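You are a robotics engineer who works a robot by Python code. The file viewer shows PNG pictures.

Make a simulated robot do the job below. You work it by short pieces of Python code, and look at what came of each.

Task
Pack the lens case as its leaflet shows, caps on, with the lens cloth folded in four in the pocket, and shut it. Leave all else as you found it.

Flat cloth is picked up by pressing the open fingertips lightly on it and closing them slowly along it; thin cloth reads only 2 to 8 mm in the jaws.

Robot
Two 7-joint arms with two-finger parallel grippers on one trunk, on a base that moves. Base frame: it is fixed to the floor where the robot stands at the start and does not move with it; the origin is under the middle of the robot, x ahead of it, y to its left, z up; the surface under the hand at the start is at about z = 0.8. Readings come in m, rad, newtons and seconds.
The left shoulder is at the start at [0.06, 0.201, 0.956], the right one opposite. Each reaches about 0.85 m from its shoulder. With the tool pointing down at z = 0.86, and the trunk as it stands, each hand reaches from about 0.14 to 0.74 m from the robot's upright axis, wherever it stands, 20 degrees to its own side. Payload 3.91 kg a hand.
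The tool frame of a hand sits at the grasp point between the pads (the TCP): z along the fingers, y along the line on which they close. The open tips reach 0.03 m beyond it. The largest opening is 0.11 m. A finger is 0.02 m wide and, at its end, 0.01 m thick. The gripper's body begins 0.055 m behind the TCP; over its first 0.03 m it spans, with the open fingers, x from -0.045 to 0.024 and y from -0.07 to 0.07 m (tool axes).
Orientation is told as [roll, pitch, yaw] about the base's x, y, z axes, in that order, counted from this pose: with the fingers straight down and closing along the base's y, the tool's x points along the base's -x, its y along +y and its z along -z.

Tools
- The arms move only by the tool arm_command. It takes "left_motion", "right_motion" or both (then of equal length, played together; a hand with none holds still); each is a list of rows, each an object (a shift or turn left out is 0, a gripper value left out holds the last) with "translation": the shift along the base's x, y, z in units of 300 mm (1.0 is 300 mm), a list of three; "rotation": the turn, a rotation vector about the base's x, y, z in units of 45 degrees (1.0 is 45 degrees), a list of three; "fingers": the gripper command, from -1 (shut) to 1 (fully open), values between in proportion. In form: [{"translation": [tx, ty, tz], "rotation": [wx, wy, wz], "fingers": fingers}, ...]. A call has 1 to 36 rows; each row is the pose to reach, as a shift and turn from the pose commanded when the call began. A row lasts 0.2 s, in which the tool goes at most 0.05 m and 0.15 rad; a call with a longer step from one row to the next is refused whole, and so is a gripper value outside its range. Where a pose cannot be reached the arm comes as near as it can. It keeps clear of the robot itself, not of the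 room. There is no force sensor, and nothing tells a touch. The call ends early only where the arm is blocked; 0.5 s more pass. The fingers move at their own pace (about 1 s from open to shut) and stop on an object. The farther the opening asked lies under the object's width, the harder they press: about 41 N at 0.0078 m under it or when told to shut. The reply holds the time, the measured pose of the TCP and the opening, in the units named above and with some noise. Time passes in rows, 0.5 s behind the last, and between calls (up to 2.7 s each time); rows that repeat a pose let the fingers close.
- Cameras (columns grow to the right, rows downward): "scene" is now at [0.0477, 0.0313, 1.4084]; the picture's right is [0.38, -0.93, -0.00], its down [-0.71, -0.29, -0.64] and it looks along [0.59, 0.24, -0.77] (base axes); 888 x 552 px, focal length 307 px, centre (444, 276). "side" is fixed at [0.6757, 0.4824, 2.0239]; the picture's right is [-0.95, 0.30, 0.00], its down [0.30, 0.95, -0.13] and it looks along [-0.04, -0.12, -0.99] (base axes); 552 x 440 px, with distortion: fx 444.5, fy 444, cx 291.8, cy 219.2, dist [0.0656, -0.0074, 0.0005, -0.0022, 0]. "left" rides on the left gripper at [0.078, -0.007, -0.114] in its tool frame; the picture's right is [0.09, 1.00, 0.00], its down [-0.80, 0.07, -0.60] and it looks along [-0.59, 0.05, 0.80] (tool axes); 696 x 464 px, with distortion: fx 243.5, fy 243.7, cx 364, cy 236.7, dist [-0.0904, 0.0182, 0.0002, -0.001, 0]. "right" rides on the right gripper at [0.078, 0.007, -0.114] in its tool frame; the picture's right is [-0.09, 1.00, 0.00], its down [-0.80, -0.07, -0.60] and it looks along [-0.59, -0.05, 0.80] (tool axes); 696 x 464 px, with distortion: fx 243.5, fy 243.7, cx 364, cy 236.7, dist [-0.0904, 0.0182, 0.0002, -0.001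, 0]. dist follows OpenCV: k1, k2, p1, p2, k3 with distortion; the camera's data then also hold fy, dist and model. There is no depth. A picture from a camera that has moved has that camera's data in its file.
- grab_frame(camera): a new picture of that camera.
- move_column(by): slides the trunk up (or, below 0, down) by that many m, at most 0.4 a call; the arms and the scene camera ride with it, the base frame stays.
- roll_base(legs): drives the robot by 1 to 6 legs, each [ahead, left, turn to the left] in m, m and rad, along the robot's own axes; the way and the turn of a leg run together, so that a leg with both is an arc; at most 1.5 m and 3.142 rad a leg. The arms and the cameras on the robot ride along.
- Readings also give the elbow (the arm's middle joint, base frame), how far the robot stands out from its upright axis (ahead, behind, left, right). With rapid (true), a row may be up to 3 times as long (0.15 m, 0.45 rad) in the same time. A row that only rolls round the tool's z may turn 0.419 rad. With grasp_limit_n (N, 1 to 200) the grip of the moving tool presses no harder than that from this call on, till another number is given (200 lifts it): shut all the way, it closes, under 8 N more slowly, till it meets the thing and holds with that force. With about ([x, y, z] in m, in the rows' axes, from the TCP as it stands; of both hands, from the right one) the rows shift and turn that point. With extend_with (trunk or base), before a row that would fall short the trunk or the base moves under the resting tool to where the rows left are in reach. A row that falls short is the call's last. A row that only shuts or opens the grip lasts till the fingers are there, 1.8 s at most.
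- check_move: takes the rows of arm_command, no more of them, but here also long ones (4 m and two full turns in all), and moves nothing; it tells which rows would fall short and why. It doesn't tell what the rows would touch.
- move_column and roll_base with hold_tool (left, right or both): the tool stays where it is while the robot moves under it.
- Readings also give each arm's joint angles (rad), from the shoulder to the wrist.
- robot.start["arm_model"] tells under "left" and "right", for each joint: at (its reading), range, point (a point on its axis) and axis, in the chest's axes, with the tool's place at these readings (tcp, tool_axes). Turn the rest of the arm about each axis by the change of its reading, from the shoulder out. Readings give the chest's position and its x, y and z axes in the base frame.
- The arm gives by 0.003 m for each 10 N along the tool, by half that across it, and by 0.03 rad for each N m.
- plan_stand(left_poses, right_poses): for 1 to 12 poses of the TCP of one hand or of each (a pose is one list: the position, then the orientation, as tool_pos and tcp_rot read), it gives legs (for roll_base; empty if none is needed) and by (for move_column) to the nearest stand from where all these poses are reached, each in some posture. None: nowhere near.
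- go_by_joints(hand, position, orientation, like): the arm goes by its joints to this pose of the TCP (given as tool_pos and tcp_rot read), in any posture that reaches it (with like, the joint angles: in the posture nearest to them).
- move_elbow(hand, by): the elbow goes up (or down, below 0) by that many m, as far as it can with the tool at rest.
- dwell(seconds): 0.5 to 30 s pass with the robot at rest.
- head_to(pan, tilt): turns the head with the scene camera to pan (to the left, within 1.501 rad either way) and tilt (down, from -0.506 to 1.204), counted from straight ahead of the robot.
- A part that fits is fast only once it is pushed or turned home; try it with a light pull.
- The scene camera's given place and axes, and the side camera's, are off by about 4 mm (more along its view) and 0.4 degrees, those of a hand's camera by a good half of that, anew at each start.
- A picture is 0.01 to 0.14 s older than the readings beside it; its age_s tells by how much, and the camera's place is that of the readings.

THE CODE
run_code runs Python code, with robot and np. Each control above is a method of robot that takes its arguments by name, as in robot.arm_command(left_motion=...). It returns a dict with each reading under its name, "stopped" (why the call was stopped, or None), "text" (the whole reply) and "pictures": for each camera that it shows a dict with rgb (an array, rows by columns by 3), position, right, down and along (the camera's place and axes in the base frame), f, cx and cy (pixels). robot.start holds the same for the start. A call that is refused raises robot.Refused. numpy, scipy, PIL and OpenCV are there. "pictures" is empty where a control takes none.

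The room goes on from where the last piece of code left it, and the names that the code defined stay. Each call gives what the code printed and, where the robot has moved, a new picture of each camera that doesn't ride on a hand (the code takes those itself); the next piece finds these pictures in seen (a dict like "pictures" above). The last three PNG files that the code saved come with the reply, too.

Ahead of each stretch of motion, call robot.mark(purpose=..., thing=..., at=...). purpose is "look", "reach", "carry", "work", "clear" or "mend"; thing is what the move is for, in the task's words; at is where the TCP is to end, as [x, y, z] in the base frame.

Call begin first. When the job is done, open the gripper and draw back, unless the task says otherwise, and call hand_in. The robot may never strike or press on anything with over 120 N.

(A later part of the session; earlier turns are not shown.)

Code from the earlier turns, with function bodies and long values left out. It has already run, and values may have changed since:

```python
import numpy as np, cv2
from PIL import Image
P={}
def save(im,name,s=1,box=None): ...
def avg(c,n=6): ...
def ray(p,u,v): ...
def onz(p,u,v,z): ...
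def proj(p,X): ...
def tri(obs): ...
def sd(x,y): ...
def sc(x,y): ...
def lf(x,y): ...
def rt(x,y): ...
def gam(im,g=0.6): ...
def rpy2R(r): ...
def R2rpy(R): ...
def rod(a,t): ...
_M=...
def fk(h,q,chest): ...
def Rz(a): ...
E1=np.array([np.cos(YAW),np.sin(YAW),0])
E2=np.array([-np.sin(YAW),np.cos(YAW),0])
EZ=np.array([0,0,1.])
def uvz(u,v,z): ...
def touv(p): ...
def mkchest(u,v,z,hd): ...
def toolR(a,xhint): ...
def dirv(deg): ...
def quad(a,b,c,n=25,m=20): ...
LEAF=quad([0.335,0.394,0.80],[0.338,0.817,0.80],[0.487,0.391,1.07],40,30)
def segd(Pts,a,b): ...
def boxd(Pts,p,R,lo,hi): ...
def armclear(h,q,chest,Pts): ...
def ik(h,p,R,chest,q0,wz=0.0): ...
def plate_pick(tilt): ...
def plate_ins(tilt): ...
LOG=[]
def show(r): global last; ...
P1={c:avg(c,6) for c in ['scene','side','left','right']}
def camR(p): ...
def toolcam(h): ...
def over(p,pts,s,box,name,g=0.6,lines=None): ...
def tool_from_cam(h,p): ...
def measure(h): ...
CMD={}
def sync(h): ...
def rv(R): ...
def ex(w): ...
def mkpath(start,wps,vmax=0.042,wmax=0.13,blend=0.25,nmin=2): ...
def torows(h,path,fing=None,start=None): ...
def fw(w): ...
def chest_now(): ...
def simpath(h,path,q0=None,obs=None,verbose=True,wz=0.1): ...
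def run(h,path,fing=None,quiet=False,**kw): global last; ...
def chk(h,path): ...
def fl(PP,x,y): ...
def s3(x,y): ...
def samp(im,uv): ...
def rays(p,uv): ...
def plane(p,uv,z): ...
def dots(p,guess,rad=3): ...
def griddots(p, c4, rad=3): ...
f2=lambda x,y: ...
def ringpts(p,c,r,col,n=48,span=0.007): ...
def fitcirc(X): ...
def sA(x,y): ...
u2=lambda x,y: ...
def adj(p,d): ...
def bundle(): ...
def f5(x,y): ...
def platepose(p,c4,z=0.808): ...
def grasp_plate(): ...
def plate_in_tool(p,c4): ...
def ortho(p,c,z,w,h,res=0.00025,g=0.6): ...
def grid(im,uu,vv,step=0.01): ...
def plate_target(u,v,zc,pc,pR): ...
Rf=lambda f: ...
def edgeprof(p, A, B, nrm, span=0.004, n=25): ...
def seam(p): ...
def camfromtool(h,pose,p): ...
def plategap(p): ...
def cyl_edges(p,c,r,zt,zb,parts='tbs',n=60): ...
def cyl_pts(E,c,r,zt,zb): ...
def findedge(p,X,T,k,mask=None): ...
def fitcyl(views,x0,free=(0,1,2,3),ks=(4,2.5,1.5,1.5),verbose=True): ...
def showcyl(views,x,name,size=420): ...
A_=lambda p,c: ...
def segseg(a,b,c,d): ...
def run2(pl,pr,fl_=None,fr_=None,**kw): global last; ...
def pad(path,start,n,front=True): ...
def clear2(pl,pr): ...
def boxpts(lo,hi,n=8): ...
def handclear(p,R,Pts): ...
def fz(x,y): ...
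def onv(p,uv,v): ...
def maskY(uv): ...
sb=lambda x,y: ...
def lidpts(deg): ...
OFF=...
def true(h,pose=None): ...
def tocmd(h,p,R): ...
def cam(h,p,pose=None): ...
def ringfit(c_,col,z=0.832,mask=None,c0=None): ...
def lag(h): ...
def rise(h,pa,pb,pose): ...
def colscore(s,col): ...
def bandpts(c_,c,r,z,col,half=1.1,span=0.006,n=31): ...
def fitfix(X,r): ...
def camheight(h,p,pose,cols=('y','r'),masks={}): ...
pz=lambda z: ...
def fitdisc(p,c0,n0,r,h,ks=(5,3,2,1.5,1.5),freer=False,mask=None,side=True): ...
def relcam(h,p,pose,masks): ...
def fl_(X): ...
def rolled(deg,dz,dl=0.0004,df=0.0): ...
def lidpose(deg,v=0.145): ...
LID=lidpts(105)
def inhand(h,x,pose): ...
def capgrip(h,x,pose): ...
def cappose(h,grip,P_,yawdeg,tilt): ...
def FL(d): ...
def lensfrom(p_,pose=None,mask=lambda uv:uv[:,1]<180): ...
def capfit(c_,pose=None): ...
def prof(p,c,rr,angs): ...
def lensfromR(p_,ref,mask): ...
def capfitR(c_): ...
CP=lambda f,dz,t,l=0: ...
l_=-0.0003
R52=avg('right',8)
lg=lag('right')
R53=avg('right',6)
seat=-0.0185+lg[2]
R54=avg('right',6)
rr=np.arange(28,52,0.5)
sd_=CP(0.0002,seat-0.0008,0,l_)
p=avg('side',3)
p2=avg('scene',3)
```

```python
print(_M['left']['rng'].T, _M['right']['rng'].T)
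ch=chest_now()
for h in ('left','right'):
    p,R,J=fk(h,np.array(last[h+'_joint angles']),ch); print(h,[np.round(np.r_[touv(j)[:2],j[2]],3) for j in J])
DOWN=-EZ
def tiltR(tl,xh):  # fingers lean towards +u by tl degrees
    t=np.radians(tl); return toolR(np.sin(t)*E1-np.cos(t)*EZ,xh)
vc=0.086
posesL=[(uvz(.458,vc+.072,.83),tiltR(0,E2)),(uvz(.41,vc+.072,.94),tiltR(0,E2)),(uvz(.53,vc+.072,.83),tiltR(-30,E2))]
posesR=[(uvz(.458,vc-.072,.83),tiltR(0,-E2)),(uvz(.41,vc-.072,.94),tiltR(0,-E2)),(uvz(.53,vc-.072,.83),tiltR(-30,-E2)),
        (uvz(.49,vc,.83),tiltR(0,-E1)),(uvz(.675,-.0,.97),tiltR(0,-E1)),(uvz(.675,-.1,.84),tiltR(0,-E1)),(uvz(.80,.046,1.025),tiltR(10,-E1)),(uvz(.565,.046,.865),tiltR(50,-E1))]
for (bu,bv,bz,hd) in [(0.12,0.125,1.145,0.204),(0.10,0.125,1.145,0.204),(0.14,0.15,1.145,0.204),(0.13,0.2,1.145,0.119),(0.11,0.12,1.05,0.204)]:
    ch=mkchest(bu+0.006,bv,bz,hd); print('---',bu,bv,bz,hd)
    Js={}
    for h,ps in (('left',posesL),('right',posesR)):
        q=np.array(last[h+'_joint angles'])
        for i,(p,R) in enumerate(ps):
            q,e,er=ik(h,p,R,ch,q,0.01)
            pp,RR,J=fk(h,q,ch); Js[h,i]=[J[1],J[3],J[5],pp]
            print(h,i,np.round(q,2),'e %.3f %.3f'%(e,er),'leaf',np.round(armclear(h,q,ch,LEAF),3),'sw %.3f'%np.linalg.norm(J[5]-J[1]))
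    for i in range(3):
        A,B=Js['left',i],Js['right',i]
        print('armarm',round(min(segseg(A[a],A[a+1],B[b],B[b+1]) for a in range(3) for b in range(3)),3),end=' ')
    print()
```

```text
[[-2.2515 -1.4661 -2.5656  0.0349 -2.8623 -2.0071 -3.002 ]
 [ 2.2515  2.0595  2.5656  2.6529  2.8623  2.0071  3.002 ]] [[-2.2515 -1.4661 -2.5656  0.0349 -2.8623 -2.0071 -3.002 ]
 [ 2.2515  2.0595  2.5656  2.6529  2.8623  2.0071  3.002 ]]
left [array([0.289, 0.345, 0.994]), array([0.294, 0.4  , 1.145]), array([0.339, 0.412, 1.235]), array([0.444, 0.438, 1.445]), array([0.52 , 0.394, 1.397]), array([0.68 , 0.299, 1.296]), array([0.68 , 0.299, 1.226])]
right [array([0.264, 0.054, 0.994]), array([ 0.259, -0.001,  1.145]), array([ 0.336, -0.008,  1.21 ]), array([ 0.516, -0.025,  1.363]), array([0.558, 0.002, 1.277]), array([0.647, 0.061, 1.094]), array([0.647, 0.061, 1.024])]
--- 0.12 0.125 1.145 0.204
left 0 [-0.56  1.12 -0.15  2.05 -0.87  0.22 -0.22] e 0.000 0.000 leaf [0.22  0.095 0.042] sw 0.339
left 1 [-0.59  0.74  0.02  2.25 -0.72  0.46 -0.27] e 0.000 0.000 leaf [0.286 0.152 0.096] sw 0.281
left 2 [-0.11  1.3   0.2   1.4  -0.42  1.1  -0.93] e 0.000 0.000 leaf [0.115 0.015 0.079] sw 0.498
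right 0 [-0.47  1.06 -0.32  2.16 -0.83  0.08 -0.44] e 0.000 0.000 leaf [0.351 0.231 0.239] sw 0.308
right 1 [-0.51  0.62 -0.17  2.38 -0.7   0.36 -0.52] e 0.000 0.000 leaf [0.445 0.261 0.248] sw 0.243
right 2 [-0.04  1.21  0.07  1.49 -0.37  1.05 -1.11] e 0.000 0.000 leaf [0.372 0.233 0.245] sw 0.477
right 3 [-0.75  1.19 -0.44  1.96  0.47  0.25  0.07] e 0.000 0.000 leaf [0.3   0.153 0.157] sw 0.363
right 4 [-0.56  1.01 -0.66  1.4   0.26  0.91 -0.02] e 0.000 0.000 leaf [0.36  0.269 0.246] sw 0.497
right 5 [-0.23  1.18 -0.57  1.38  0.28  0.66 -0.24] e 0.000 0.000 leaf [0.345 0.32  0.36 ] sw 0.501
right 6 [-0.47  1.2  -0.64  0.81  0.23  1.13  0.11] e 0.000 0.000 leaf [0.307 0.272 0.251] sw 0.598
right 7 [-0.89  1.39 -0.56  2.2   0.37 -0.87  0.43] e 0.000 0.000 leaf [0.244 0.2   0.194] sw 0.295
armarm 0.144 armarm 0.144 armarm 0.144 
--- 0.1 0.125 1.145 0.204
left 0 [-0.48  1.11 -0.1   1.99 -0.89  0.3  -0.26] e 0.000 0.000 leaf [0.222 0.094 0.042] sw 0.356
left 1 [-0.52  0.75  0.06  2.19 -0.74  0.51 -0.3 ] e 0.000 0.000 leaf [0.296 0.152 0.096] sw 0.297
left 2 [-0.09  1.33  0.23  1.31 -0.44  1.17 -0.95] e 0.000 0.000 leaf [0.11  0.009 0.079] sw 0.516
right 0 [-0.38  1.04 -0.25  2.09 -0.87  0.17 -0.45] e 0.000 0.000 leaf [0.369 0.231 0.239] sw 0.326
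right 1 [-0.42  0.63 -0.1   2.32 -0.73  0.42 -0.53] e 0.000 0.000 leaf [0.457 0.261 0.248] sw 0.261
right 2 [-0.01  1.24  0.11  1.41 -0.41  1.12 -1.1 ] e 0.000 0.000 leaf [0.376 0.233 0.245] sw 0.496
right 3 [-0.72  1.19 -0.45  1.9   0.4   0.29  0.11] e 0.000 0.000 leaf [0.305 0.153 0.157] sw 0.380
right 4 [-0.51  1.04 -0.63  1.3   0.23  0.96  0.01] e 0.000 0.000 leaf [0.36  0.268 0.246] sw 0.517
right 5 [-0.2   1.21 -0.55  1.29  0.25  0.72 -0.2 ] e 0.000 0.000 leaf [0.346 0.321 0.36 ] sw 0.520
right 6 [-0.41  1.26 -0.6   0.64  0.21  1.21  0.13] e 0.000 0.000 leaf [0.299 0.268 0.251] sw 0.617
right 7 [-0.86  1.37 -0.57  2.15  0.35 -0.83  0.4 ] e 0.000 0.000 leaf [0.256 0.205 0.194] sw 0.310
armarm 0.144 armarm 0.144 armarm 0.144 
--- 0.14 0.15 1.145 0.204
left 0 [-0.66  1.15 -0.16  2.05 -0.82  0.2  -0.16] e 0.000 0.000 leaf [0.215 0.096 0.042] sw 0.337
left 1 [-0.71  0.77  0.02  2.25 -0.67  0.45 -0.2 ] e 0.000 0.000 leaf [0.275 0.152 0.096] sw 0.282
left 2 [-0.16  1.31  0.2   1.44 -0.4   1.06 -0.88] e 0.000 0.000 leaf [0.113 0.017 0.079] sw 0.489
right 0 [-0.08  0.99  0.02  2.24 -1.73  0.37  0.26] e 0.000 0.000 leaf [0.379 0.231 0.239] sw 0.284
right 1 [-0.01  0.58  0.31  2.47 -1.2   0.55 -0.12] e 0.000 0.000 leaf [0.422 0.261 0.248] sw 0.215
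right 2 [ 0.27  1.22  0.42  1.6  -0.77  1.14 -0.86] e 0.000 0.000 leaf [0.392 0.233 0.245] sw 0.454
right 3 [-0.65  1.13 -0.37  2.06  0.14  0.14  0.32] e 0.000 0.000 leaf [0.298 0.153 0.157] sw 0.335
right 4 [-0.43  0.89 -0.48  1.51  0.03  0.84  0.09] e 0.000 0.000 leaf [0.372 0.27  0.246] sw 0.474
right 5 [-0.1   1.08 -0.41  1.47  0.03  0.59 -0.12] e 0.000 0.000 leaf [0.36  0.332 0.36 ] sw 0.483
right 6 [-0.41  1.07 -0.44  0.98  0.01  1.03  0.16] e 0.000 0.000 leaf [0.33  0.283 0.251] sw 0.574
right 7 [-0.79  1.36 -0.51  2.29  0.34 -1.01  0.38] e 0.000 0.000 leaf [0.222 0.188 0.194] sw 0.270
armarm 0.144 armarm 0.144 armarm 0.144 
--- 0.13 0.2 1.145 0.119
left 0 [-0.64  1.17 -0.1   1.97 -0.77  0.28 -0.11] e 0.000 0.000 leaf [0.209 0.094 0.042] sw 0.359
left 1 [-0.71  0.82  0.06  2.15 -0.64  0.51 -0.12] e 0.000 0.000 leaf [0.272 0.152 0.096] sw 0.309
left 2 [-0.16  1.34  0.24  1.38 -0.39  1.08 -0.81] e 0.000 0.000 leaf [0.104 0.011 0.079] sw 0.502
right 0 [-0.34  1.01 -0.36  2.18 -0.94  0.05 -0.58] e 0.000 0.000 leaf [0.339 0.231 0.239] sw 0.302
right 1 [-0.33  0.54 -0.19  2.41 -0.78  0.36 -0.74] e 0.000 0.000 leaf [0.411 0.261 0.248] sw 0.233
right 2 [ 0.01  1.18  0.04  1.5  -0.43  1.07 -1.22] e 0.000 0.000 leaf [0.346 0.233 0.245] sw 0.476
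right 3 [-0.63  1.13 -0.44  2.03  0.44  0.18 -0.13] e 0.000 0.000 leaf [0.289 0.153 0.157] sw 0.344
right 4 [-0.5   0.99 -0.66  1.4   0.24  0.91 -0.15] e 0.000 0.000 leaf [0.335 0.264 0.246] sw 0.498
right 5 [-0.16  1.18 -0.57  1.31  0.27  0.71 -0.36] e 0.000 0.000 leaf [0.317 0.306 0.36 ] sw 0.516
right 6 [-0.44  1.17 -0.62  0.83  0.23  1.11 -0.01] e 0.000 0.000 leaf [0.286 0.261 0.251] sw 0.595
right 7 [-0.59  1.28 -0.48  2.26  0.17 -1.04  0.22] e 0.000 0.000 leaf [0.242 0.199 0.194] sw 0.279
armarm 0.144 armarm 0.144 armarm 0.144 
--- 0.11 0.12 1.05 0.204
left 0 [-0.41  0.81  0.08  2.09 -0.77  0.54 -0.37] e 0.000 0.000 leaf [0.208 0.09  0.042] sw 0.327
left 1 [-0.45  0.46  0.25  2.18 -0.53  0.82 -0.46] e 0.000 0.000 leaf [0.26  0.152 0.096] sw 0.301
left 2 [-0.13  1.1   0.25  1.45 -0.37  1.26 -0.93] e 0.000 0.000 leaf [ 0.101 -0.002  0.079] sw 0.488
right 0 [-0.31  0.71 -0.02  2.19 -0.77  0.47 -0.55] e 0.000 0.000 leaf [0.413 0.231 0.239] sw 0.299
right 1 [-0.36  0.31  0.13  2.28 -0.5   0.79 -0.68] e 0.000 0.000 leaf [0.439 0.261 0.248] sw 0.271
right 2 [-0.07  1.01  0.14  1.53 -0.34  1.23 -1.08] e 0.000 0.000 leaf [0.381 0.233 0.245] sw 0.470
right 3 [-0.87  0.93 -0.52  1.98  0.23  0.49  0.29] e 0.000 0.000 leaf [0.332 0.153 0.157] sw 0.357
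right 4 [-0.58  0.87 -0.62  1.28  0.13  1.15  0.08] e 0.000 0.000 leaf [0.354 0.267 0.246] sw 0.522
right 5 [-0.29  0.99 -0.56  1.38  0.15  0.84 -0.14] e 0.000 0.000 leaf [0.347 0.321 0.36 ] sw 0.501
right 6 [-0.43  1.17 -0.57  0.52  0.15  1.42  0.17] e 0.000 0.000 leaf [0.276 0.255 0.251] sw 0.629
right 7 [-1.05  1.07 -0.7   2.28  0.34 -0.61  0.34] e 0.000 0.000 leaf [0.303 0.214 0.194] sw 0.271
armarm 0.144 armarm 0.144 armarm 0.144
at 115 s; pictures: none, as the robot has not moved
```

```python
pR0,RR0=CMD['right']; pL0,RL0=CMD['left']
RRt=toolR(-EZ,dirv(276.8)); RLt=toolR(-EZ,dirv(96.8))
pr=mkpath(CMD['right'],[(pR0+[0,0,0.035],RR0),(uvz(0.645,0.052,0.97),RRt)],blend=0.15)
pl=mkpath(CMD['left'],[(uvz(0.675,0.205,1.06),RLt)])
n=max(len(pr),len(pl)); pr=pad(pr,CMD['right'],n,False); pl=pad(pl,CMD['left'],n,False)
C,ql,qr=clear2(pl,pr); print(np.round(C,3))
for p,R in pr: print(np.round(p,3),np.round(np.degrees(np.arctan2(R[1,0],R[0,0])),1))
# clearance while the base rolls
b0=np.array(last['robot x, y, heading']); bt=uvz(0.11,0.13,0); th=0.204-b0[2]
for f in np.linspace(0,1,6):
    pos=np.r_[b0[:2]+(bt[:2]-b0[:2])*f,1.145]; chs=(pos+Rz(b0[2]+th*f)@np.array([0.006,0,0]),Rz(b0[2]+th*f))
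    print(round(f,1),np.round(armclear('left',ql[-1],chs,LEAF),3),np.round(armclear('right',qr[-1],chs,LID).min(),3),np.round(touv(fk('left',ql[-1],chs)[0]),3),np.round(touv(fk('right',qr[-1],chs)[0]),3))
print(robot.check_move(left_motion=torows('left',pl),right_motion=torows('right',pr))['text'])
```

```text
[[0.216 0.198 0.095 0.151 0.189 0.085 0.238]
 [0.216 0.196 0.092 0.145 0.184 0.094 0.229]
 [0.216 0.194 0.091 0.135 0.185 0.092 0.22 ]
 [0.216 0.192 0.089 0.123 0.188 0.092 0.212]
 [0.216 0.19  0.089 0.113 0.192 0.094 0.203]
 [0.215 0.189 0.09  0.103 0.197 0.097 0.195]
 [0.213 0.187 0.09  0.096 0.198 0.1   0.186]
 [0.212 0.187 0.09  0.092 0.198 0.102 0.177]
 [0.21  0.186 0.091 0.091 0.198 0.102 0.167]
 [0.208 0.186 0.092 0.09  0.198 0.102 0.159]
 [0.208 0.185 0.093 0.089 0.198 0.102 0.156]]
[0.62  0.19  0.906] -123.4
[0.62  0.189 0.926] -119.1
[0.62  0.187 0.935] -112.1
[0.621 0.186 0.943] -105.2
[0.621 0.185 0.952] -98.2
[0.621 0.183 0.96 ] -91.2
[0.621 0.182 0.967] -85.6
[0.621 0.182 0.97 ] -83.2
[0.621 0.182 0.97 ] -83.2
[0.621 0.182 0.97 ] -83.2
[0.621 0.182 0.97 ] -83.2
0.0 [0.208 0.186 0.093] 0.102 [0.675 0.205 1.061] [0.645 0.051 0.971]
0.2 [0.225 0.18  0.086] 0.119 [0.655 0.198 1.061] [0.628 0.044 0.971]
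0.4 [0.242 0.176 0.083] 0.137 [0.634 0.191 1.061] [0.61  0.037 0.971]
0.6 [0.259 0.173 0.087] 0.154 [0.613 0.184 1.061] [0.592 0.029 0.971]
0.8 [0.276 0.172 0.087] 0.172 [0.593 0.177 1.061] [0.574 0.022 0.971]
1.0 [0.293 0.173 0.087] 0.191 [0.572 0.17  1.061] [0.555 0.015 0.971]
every row is in reach
at 115 s; pictures: scene, side
```

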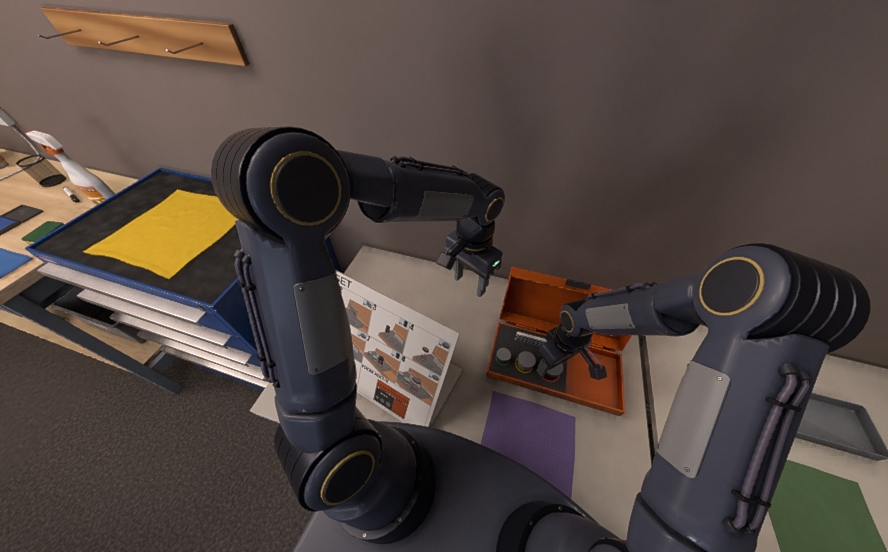

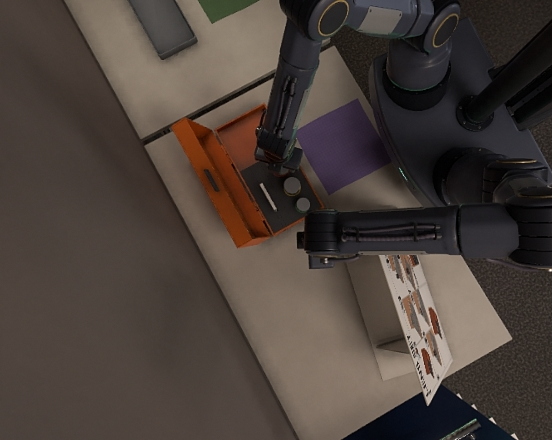

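```python
robot.mark(purpose='clear',thing='lens caps',at=[float(x) for x in pr[-1][0]])
n=len(pr)
fr=[fw(0.0606)]*3+[fw(0.05)]*(n-3); fl=[fw(0.05)]*n
r=run2(pl,pr,fl,fr)
hp={h:robot.grab_frame(camera=h)['pictures'][h] for h in ('left','right')}
hpA={h:cam(h,avg(h,4)) for h in ('left','right')}
b0=np.array(r['robot x, y, heading']); bt=uvz(0.11,0.13,0); th=0.204-b0[2]
D=Rz(-b0[2])@np.r_[bt[:2]-b0[:2],0]; leg=Rz(-th/2)@D/np.sinc(th/2/np.pi)
print(leg,th)
robot.mark(purpose='reach',thing='lens cloth',at=[float(x) for x in uvz(0.555,0.015,0.97)])
r=robot.roll_base(legs=[[float(leg[0]),float(leg[1]),float(th)]]); show(r)
print(touv(np.r_[r['robot x, y, heading'][:2],0]))
save(np.hstack([gam(hpA['left'],0.7),gam(hpA['right'],0.7)]),'hands.png',1.2)
```

```text
t 118.2 stopped None
left w 0.0506 q [-0.325, 0.675, 0.182, 1.63, -0.482, 1.068, -0.808] 
  cmd [0.6194 0.3376 1.06  ] meas-cmd [-0.8 -1.4  0.1] read-cmd [-0.2 -0.7 -0.9] rot [-0.002  0.003  0.002]
right w 0.0495 q [-0.147, 0.702, 0.12, 1.847, -0.609, 0.784, -0.85] 
  cmd [0.6211 0.1817 0.97  ] meas-cmd [0.9 0.8 1.3] read-cmd [ 1.8 -0.5  1.6] rot [ 0.001  0.002 -0.005]
[-0.0984 -0.0785  0.    ] 0.08499999999999999
t 119.8 stopped None
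left [0.5258, 0.2809, 1.059] [-0.004, -0.003, -1.366] w 0.0506 q [-0.326, 0.674, 0.18, 1.634, -0.482, 1.066, -0.805]
right [0.5407, 0.1258, 0.9729] [0.001, -0.002, 1.769] w 0.0495 q [-0.147, 0.7, 0.12, 1.847, -0.609, 0.784, -0.85]
base [0.0844, 0.1523, 0.201] chest [0.0853, 0.1517, 1.1434]
[0.1135 0.132  0.    ]
at 120 s; pictures: scene, side, hands.png
```

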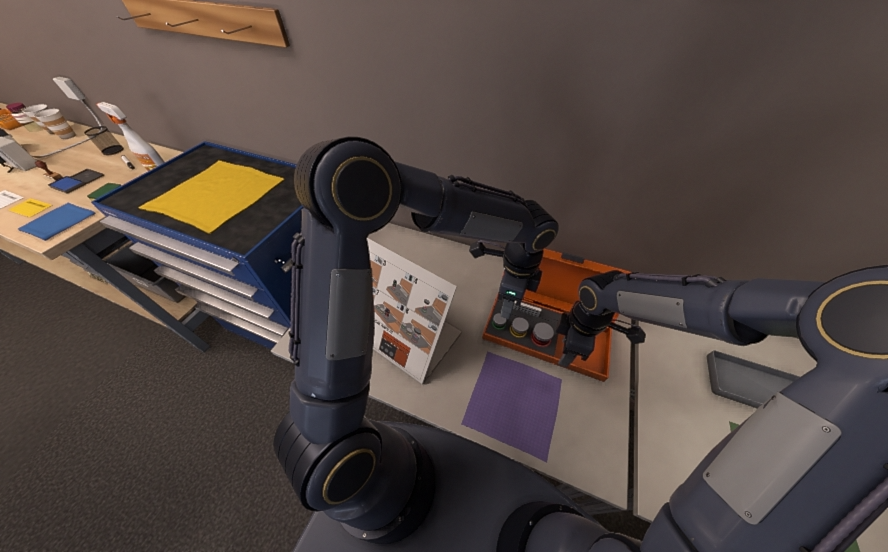

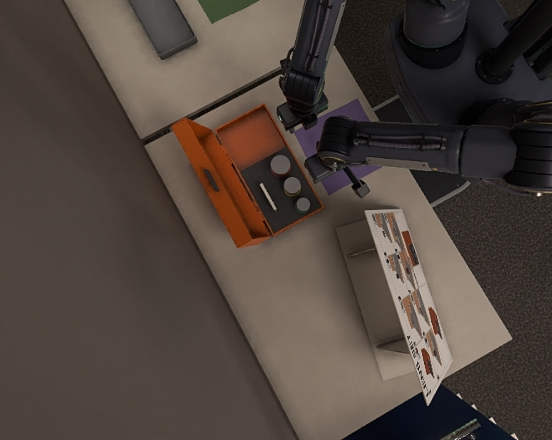

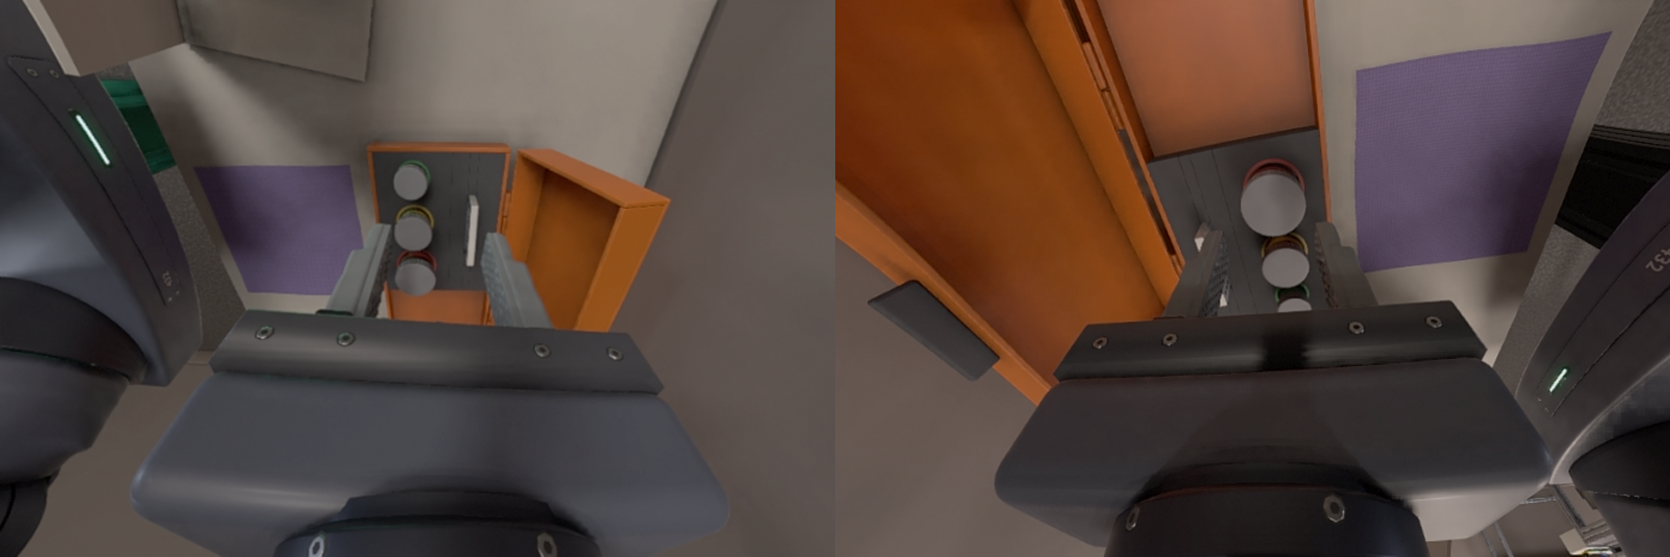

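```python
tabpicR=hpA['right']; tabpicL=hpA['left']
def avgmeasure(h,n=12):
    ms=[measure(h) for _ in range(n)]
    P=np.array([m[0] for m in ms]); R0=ms[0][1]; W=np.array([rv(m[1]@R0.T) for m in ms])
    return P.mean(0),ex(W.mean(0))@R0,P.std(0),W.std(0)
b0=np.array(LOG[-2]['robot x, y, heading']); b1=np.array(last['robot x, y, heading'])
for h in ('left','right'):
    p,R,s,sw=avgmeasure(h)
    Rt=Rz(b1[2]-b0[2]); pc=Rt@(CMD[h][0]-np.r_[b0[:2],0])+np.r_[b1[:2],0]; Rc=Rt@CMD[h][1]
    print(h,p,s,sw,'pred',pc,'diff mm',np.round((p-pc)*1000,1),np.round(rv(R@Rc.T),4),'read',last[h+'_tool_pos'])
```

```text
left [0.5243 0.2802 1.0604] [0. 0. 0.] [0. 0. 0.] pred [0.5287 0.2839 1.06  ] diff mm [-4.4 -3.6  0.4] [-0.001   0.0047  0.0033] read [0.5258, 0.2809, 1.059]
right [0.5416 0.1265 0.9716] [0. 0. 0.] [0. 0. 0.] pred [0.5431 0.1286 0.97  ] diff mm [-1.5 -2.1  1.6] [ 0.0002  0.0017 -0.0023] read [0.5407, 0.1258, 0.9729]
at 120 s; pictures: none, as the robot has not moved
```

```python
for h in ('left','right'):
    Rt=Rz(b1[2]-b0[2]); pc=Rt@(CMD[h][0]-np.r_[b0[:2],0])+np.r_[b1[:2],0]; Rc=Rt@CMD[h][1]
    CMD[h]=(pc+np.array([-0.0032,-0.00245,0]),Rc)
OFF['left']=(np.array([-0.0002,-0.0007,0.0]),np.array([0,0.001,0.001]))
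OFF['right']=(np.array([0.0012,0.0,0.0012]),np.array([0,0.001,-0.001]))
cl={h:cam(h,avg(h,5)) for h in ('left','right')}
ims=[]
for h in ('left','right'):
    im,uu,vv=ortho(cl[h],(0.458,0.086),0.801,0.27,0.27,res=0.00035); ims.append(grid(im,uu,vv,0.02))
save(np.hstack(ims),'ortho.png')
save(np.hstack([gam(cl['left'],0.7),gam(cl['right'],0.7)]),'hands.png',1.2)
```

```text
at 120 s; pictures: ortho.png, hands.png
```

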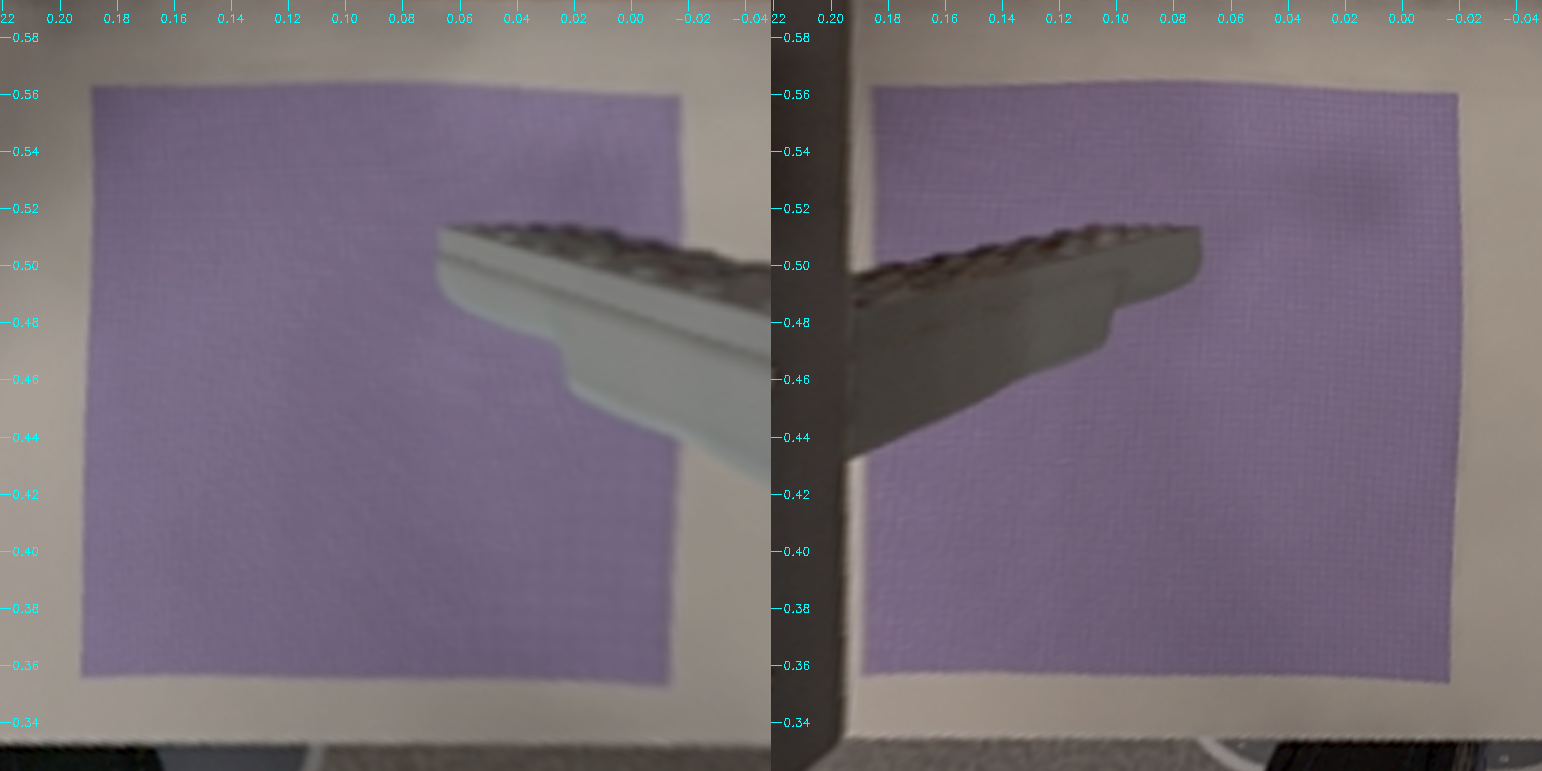

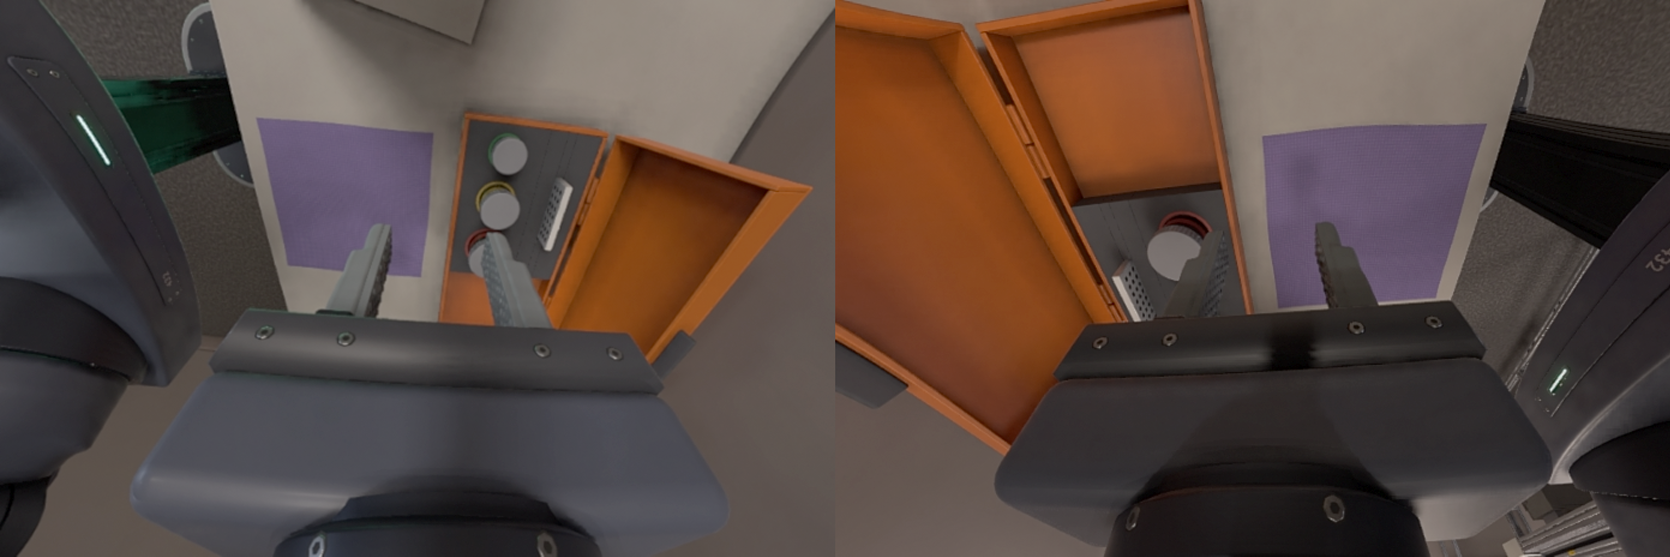

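```python
uc,vc=0.459,0.085; dv=0.072
yaw0=np.degrees(np.arctan2(E1[1],E1[0]))
RL=toolR(-EZ,dirv(yaw0+90-0.7)); RR=toolR(-EZ,dirv(yaw0+270-0.7))
gL=tocmd('left',uvz(uc+0.001,vc+dv,0.829),RL); gR=tocmd('right',uvz(uc-0.001,vc-dv,0.829),RR)
up=lambda g,d:(g[0]+[0,0,d],g[1])
pl=mkpath(CMD['left'],[(uvz(0.50,vc+dv,0.97),None),up(gL,0.05),up(gL,0.008)]); pr=mkpath(CMD['right'],[up(gR,0.05),up(gR,0.008)])
n=max(len(pl),len(pr))
def resample(start,wps,n):
    for vm in np.arange(0.042,0.005,-0.0005):
        p=mkpath(start,wps,vmax=vm)
        if len(p)>=n: return p
pr=resample(CMD['right'],[up(gR,0.05),up(gR,0.008)],n)
pl+= [up(gL,0.003),up(gL,0.0)]; pr+=[up(gR,0.003),up(gR,0.0)]
C,ql,qr=clear2(pl,pr); print(np.round(C,3)); print(len(pl),len(pr))
for a,b in zip(pl,pr): print(np.round(touv(a[0]),3),np.round(touv(b[0]),3))
print(np.round(ql[-1],2),np.round(qr[-1],2))
print(robot.check_move(left_motion=torows('left',pl),right_motion=torows('right',pr))['text'])
```

```text
[[0.291 0.16  0.072 0.196 0.224 0.194 0.154]
 [0.289 0.139 0.045 0.214 0.225 0.203 0.15 ]
 [0.285 0.123 0.032 0.229 0.226 0.215 0.146]
 [0.278 0.111 0.038 0.236 0.227 0.23  0.144]
 [0.266 0.103 0.04  0.242 0.231 0.246 0.144]
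 [0.253 0.102 0.042 0.25  0.233 0.255 0.144]
 [0.237 0.098 0.042 0.251 0.232 0.253 0.144]
 [0.229 0.096 0.042 0.247 0.232 0.25  0.144]
 [0.226 0.095 0.042 0.246 0.232 0.249 0.144]
 [0.224 0.095 0.042 0.245 0.232 0.249 0.144]]
10 10
[0.56  0.167 1.045] [0.545 0.014 0.961]
[0.536 0.163 1.015] [0.525 0.014 0.943]
[0.513 0.159 0.984] [0.506 0.014 0.924]
[0.493 0.158 0.951] [0.487 0.013 0.906]
[0.477 0.157 0.917] [0.468 0.013 0.888]
[0.463 0.158 0.881] [0.458 0.013 0.866]
[0.46  0.158 0.851] [0.457 0.013 0.845]
[0.46  0.158 0.837] [0.457 0.013 0.836]
[0.46  0.158 0.832] [0.457 0.013 0.831]
[0.46  0.158 0.829] [0.457 0.013 0.828]
[-0.56  1.12 -0.16  2.   -0.73  0.25 -0.38] [-0.42  1.05 -0.29  2.13 -0.85  0.11 -0.46]
every row is in reach
at 120 s; pictures: scene, side
```

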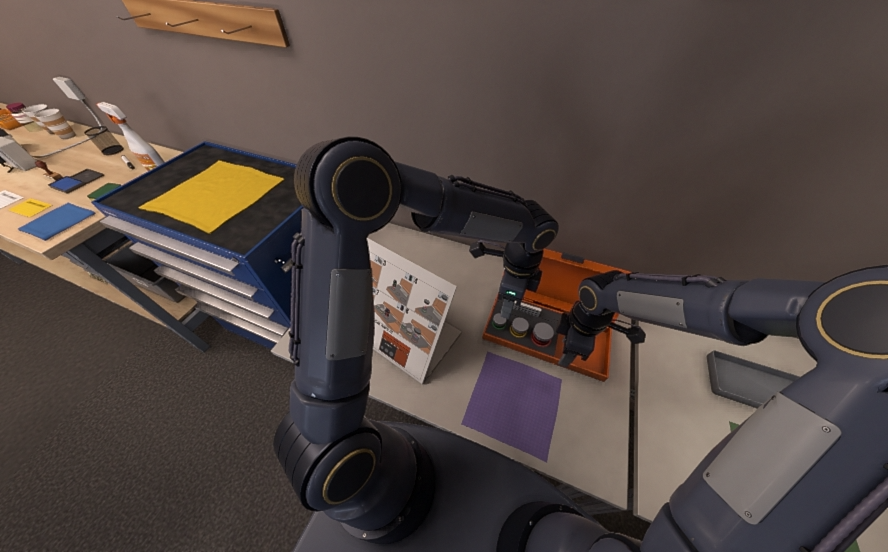

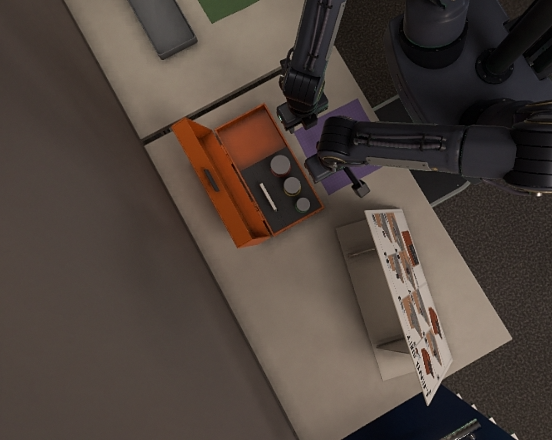

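```python
robot.mark(purpose='reach',thing='lens cloth',at=[float(x) for x in gR[0]])
r=run2(pl[:8],pr[:8],[fw(0.05)]*8,[fw(0.05)]*8)
print(r['chest position'])
cl={h:cam(h,avg(h,4)) for h in ('left','right')}
save(np.hstack([gam(cl['left'],0.7),gam(cl['right'],0.7)]),'hands.png',1.2)
```

```text
t 121.9 stopped None
left w 0.0506 q [-0.536, 1.103, -0.126, 2.005, -0.78, 0.281, -0.328] 
  cmd [0.4188 0.2477 0.837 ] meas-cmd [-1.2 -0.2 -1.7] read-cmd [ 0.2 -3.1 -1.6] rot [0.002 0.005 0.004]
right w 0.0495 q [-0.393, 1.012, -0.257, 2.136, -0.906, 0.154, -0.41] 
  cmd [0.4446 0.1056 0.8358] meas-cmd [-0.   1.8  0.2] read-cmd [ 0.3  1.2 -0.2] rot [ 0.003  0.003 -0.002]
[0.0855, 0.152, 1.1434]
at 122 s; pictures: scene, side, hands.png
```

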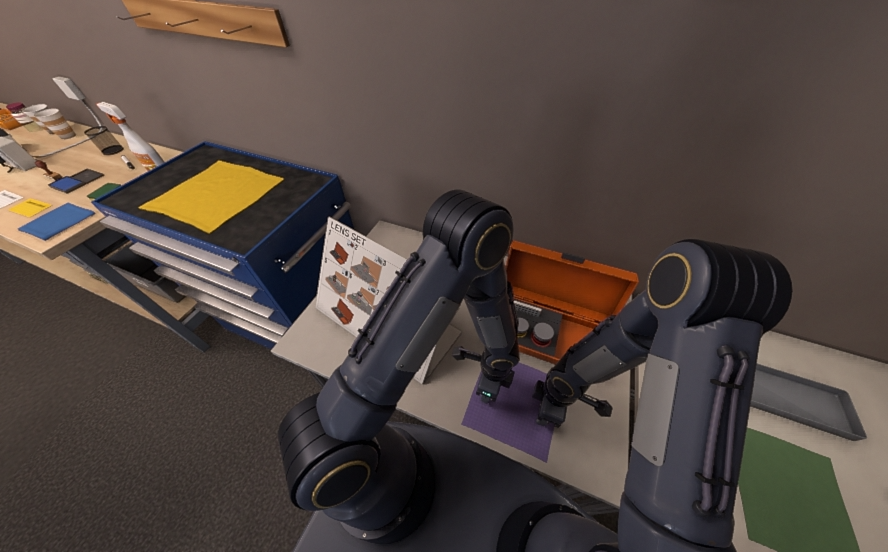

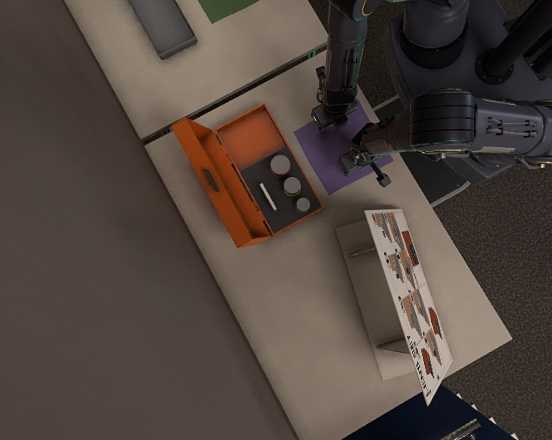

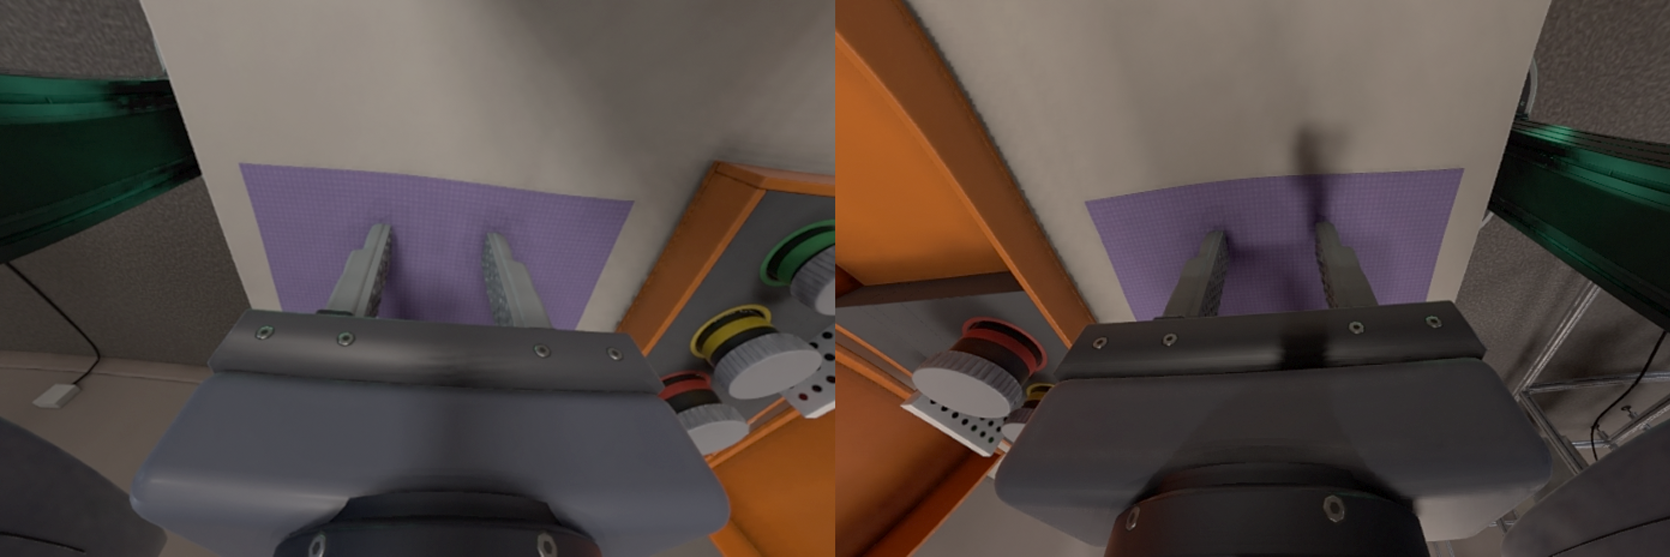

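```python
OFF['left']=(np.array([-0.0004,-0.0011,-0.0011]),np.array([0.001,0.002,0.002]))
OFF['right']=(np.array([0.0005,0.0009,0.0003]),np.array([0.001,0.002,-0.001]))
gL=tocmd('left',uvz(uc+0.001,vc+dv,0.829),RL); gR=tocmd('right',uvz(uc-0.001,vc-dv,0.829),RR)
ws=[0.05,0.05,0.05]+[0.045,0.040,0.035,0.030,0.025,0.020,0.015,0.010,0.005,0.0006,0.0006]
pl=[up(gL,0.003),up(gL,0.001)]+[gL]*(len(ws)-2); pr=[up(gR,0.003),up(gR,0.001)]+[gR]*(len(ws)-2)
robot.mark(purpose='work',thing='lens cloth',at=[float(x) for x in gR[0]])
r=run2(pl,pr,[fw(w) for w in ws],[fw(w) for w in ws])
cl={h:cam(h,avg(h,4)) for h in ('left','right')}
save(np.hstack([gam(cl['left'],0.7),gam(cl['right'],0.7)]),'hands.png',1.2)
```

```text
t 129.1 stopped None
left w 0.0017 q [-0.543, 1.119, -0.14, 2.0, -0.787, 0.264, -0.325] 
  cmd [0.419  0.2481 0.8301] meas-cmd [ 0.8 -0.9  1.3] read-cmd [ 0.4 -2.4  1.5] rot [0.002 0.001 0.001]
right w 0.0019 q [-0.393, 1.033, -0.269, 2.129, -0.911, 0.134, -0.408] 
  cmd [0.4453 0.1047 0.8287] meas-cmd [2.  0.  1.7] read-cmd [ 0.9 -1.1  3.2] rot [ 0.005  0.005 -0.002]
at 129 s; pictures: scene, side, hands.png
```

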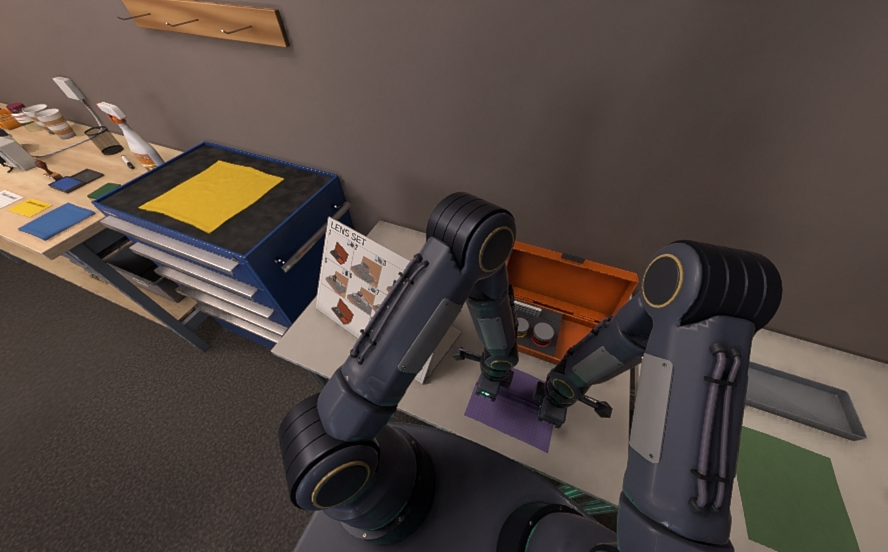

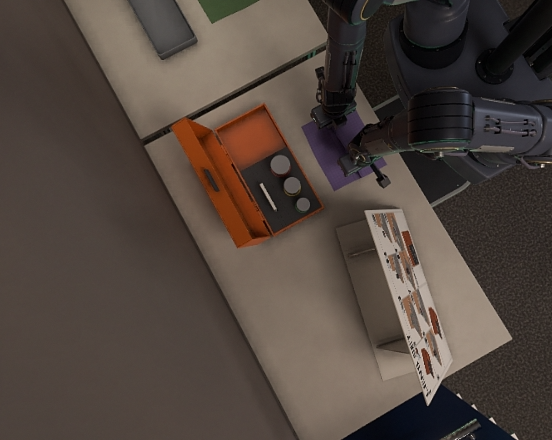

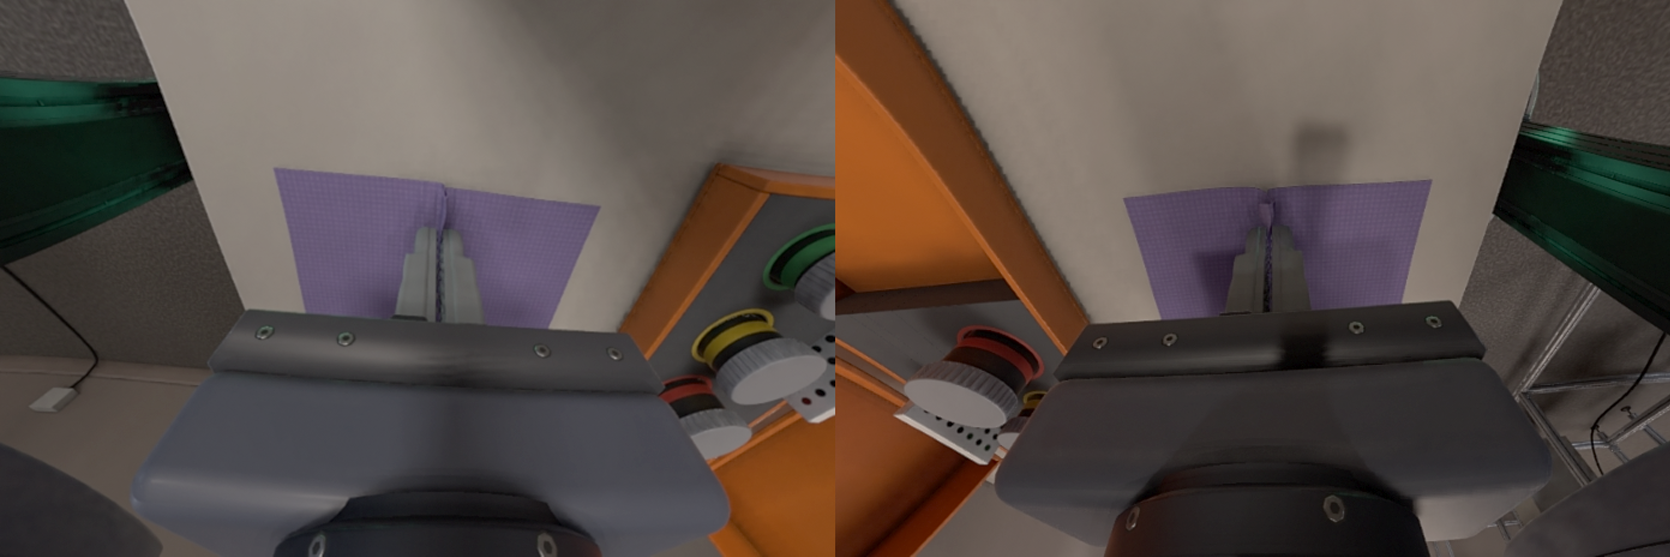

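```python
z0=[save(gam(cl['left'],0.7),'zl.png',6,(320,130,420,230)),save(gam(cl['right'],0.7),'zr.png',6,(310,130,410,230))]
sh=lambda g,du,dvv,dz:(g[0]+du*E1+dvv*E2+dz*EZ,g[1])
wl=[sh(gL,0,0,0.03),sh(gL,-0.035,0,0.098)]; wr=[sh(gR,0,0,0.03),sh(gR,-0.035,0,0.098)]
pl=mkpath(CMD['left'],wl,vmax=0.018); pr=mkpath(CMD['right'],wr,vmax=0.018)
print(len(pl),len(pr)); C,ql,qr=clear2(pl,pr); print(np.round(C.min(0),3))
robot.mark(purpose='work',thing='lens cloth',at=[float(x) for x in pr[-1][0]])
r=run2(pl,pr)
cl={h:cam(h,avg(h,4)) for h in ('left','right')}
save(np.hstack([gam(cl['left'],0.7),gam(cl['right'],0.7)]),'hands.png',1.2)
```

```text
8 8
[0.228 0.095 0.041 0.247 0.232 0.25  0.146]
t 131.1 stopped None
left w 0.0017 q [-0.571, 0.798, -0.003, 2.166, -0.688, 0.468, -0.349] 
  cmd [0.3847 0.241  0.9281] meas-cmd [ 0.4 -1.7  1.9] read-cmd [-1.5 -1.8  0.7] rot [0.002 0.002 0.002]
right w 0.0019 q [-0.363, 0.656, -0.084, 2.309, -0.798, 0.396, -0.494] 
  cmd [0.4111 0.0976 0.9267] meas-cmd [0.5 0.2 2.4] read-cmd [1.5 0.6 2. ] rot [ 0.003  0.005 -0.002]
at 132 s; pictures: scene, side, zl.png, zr.png, hands.png
```

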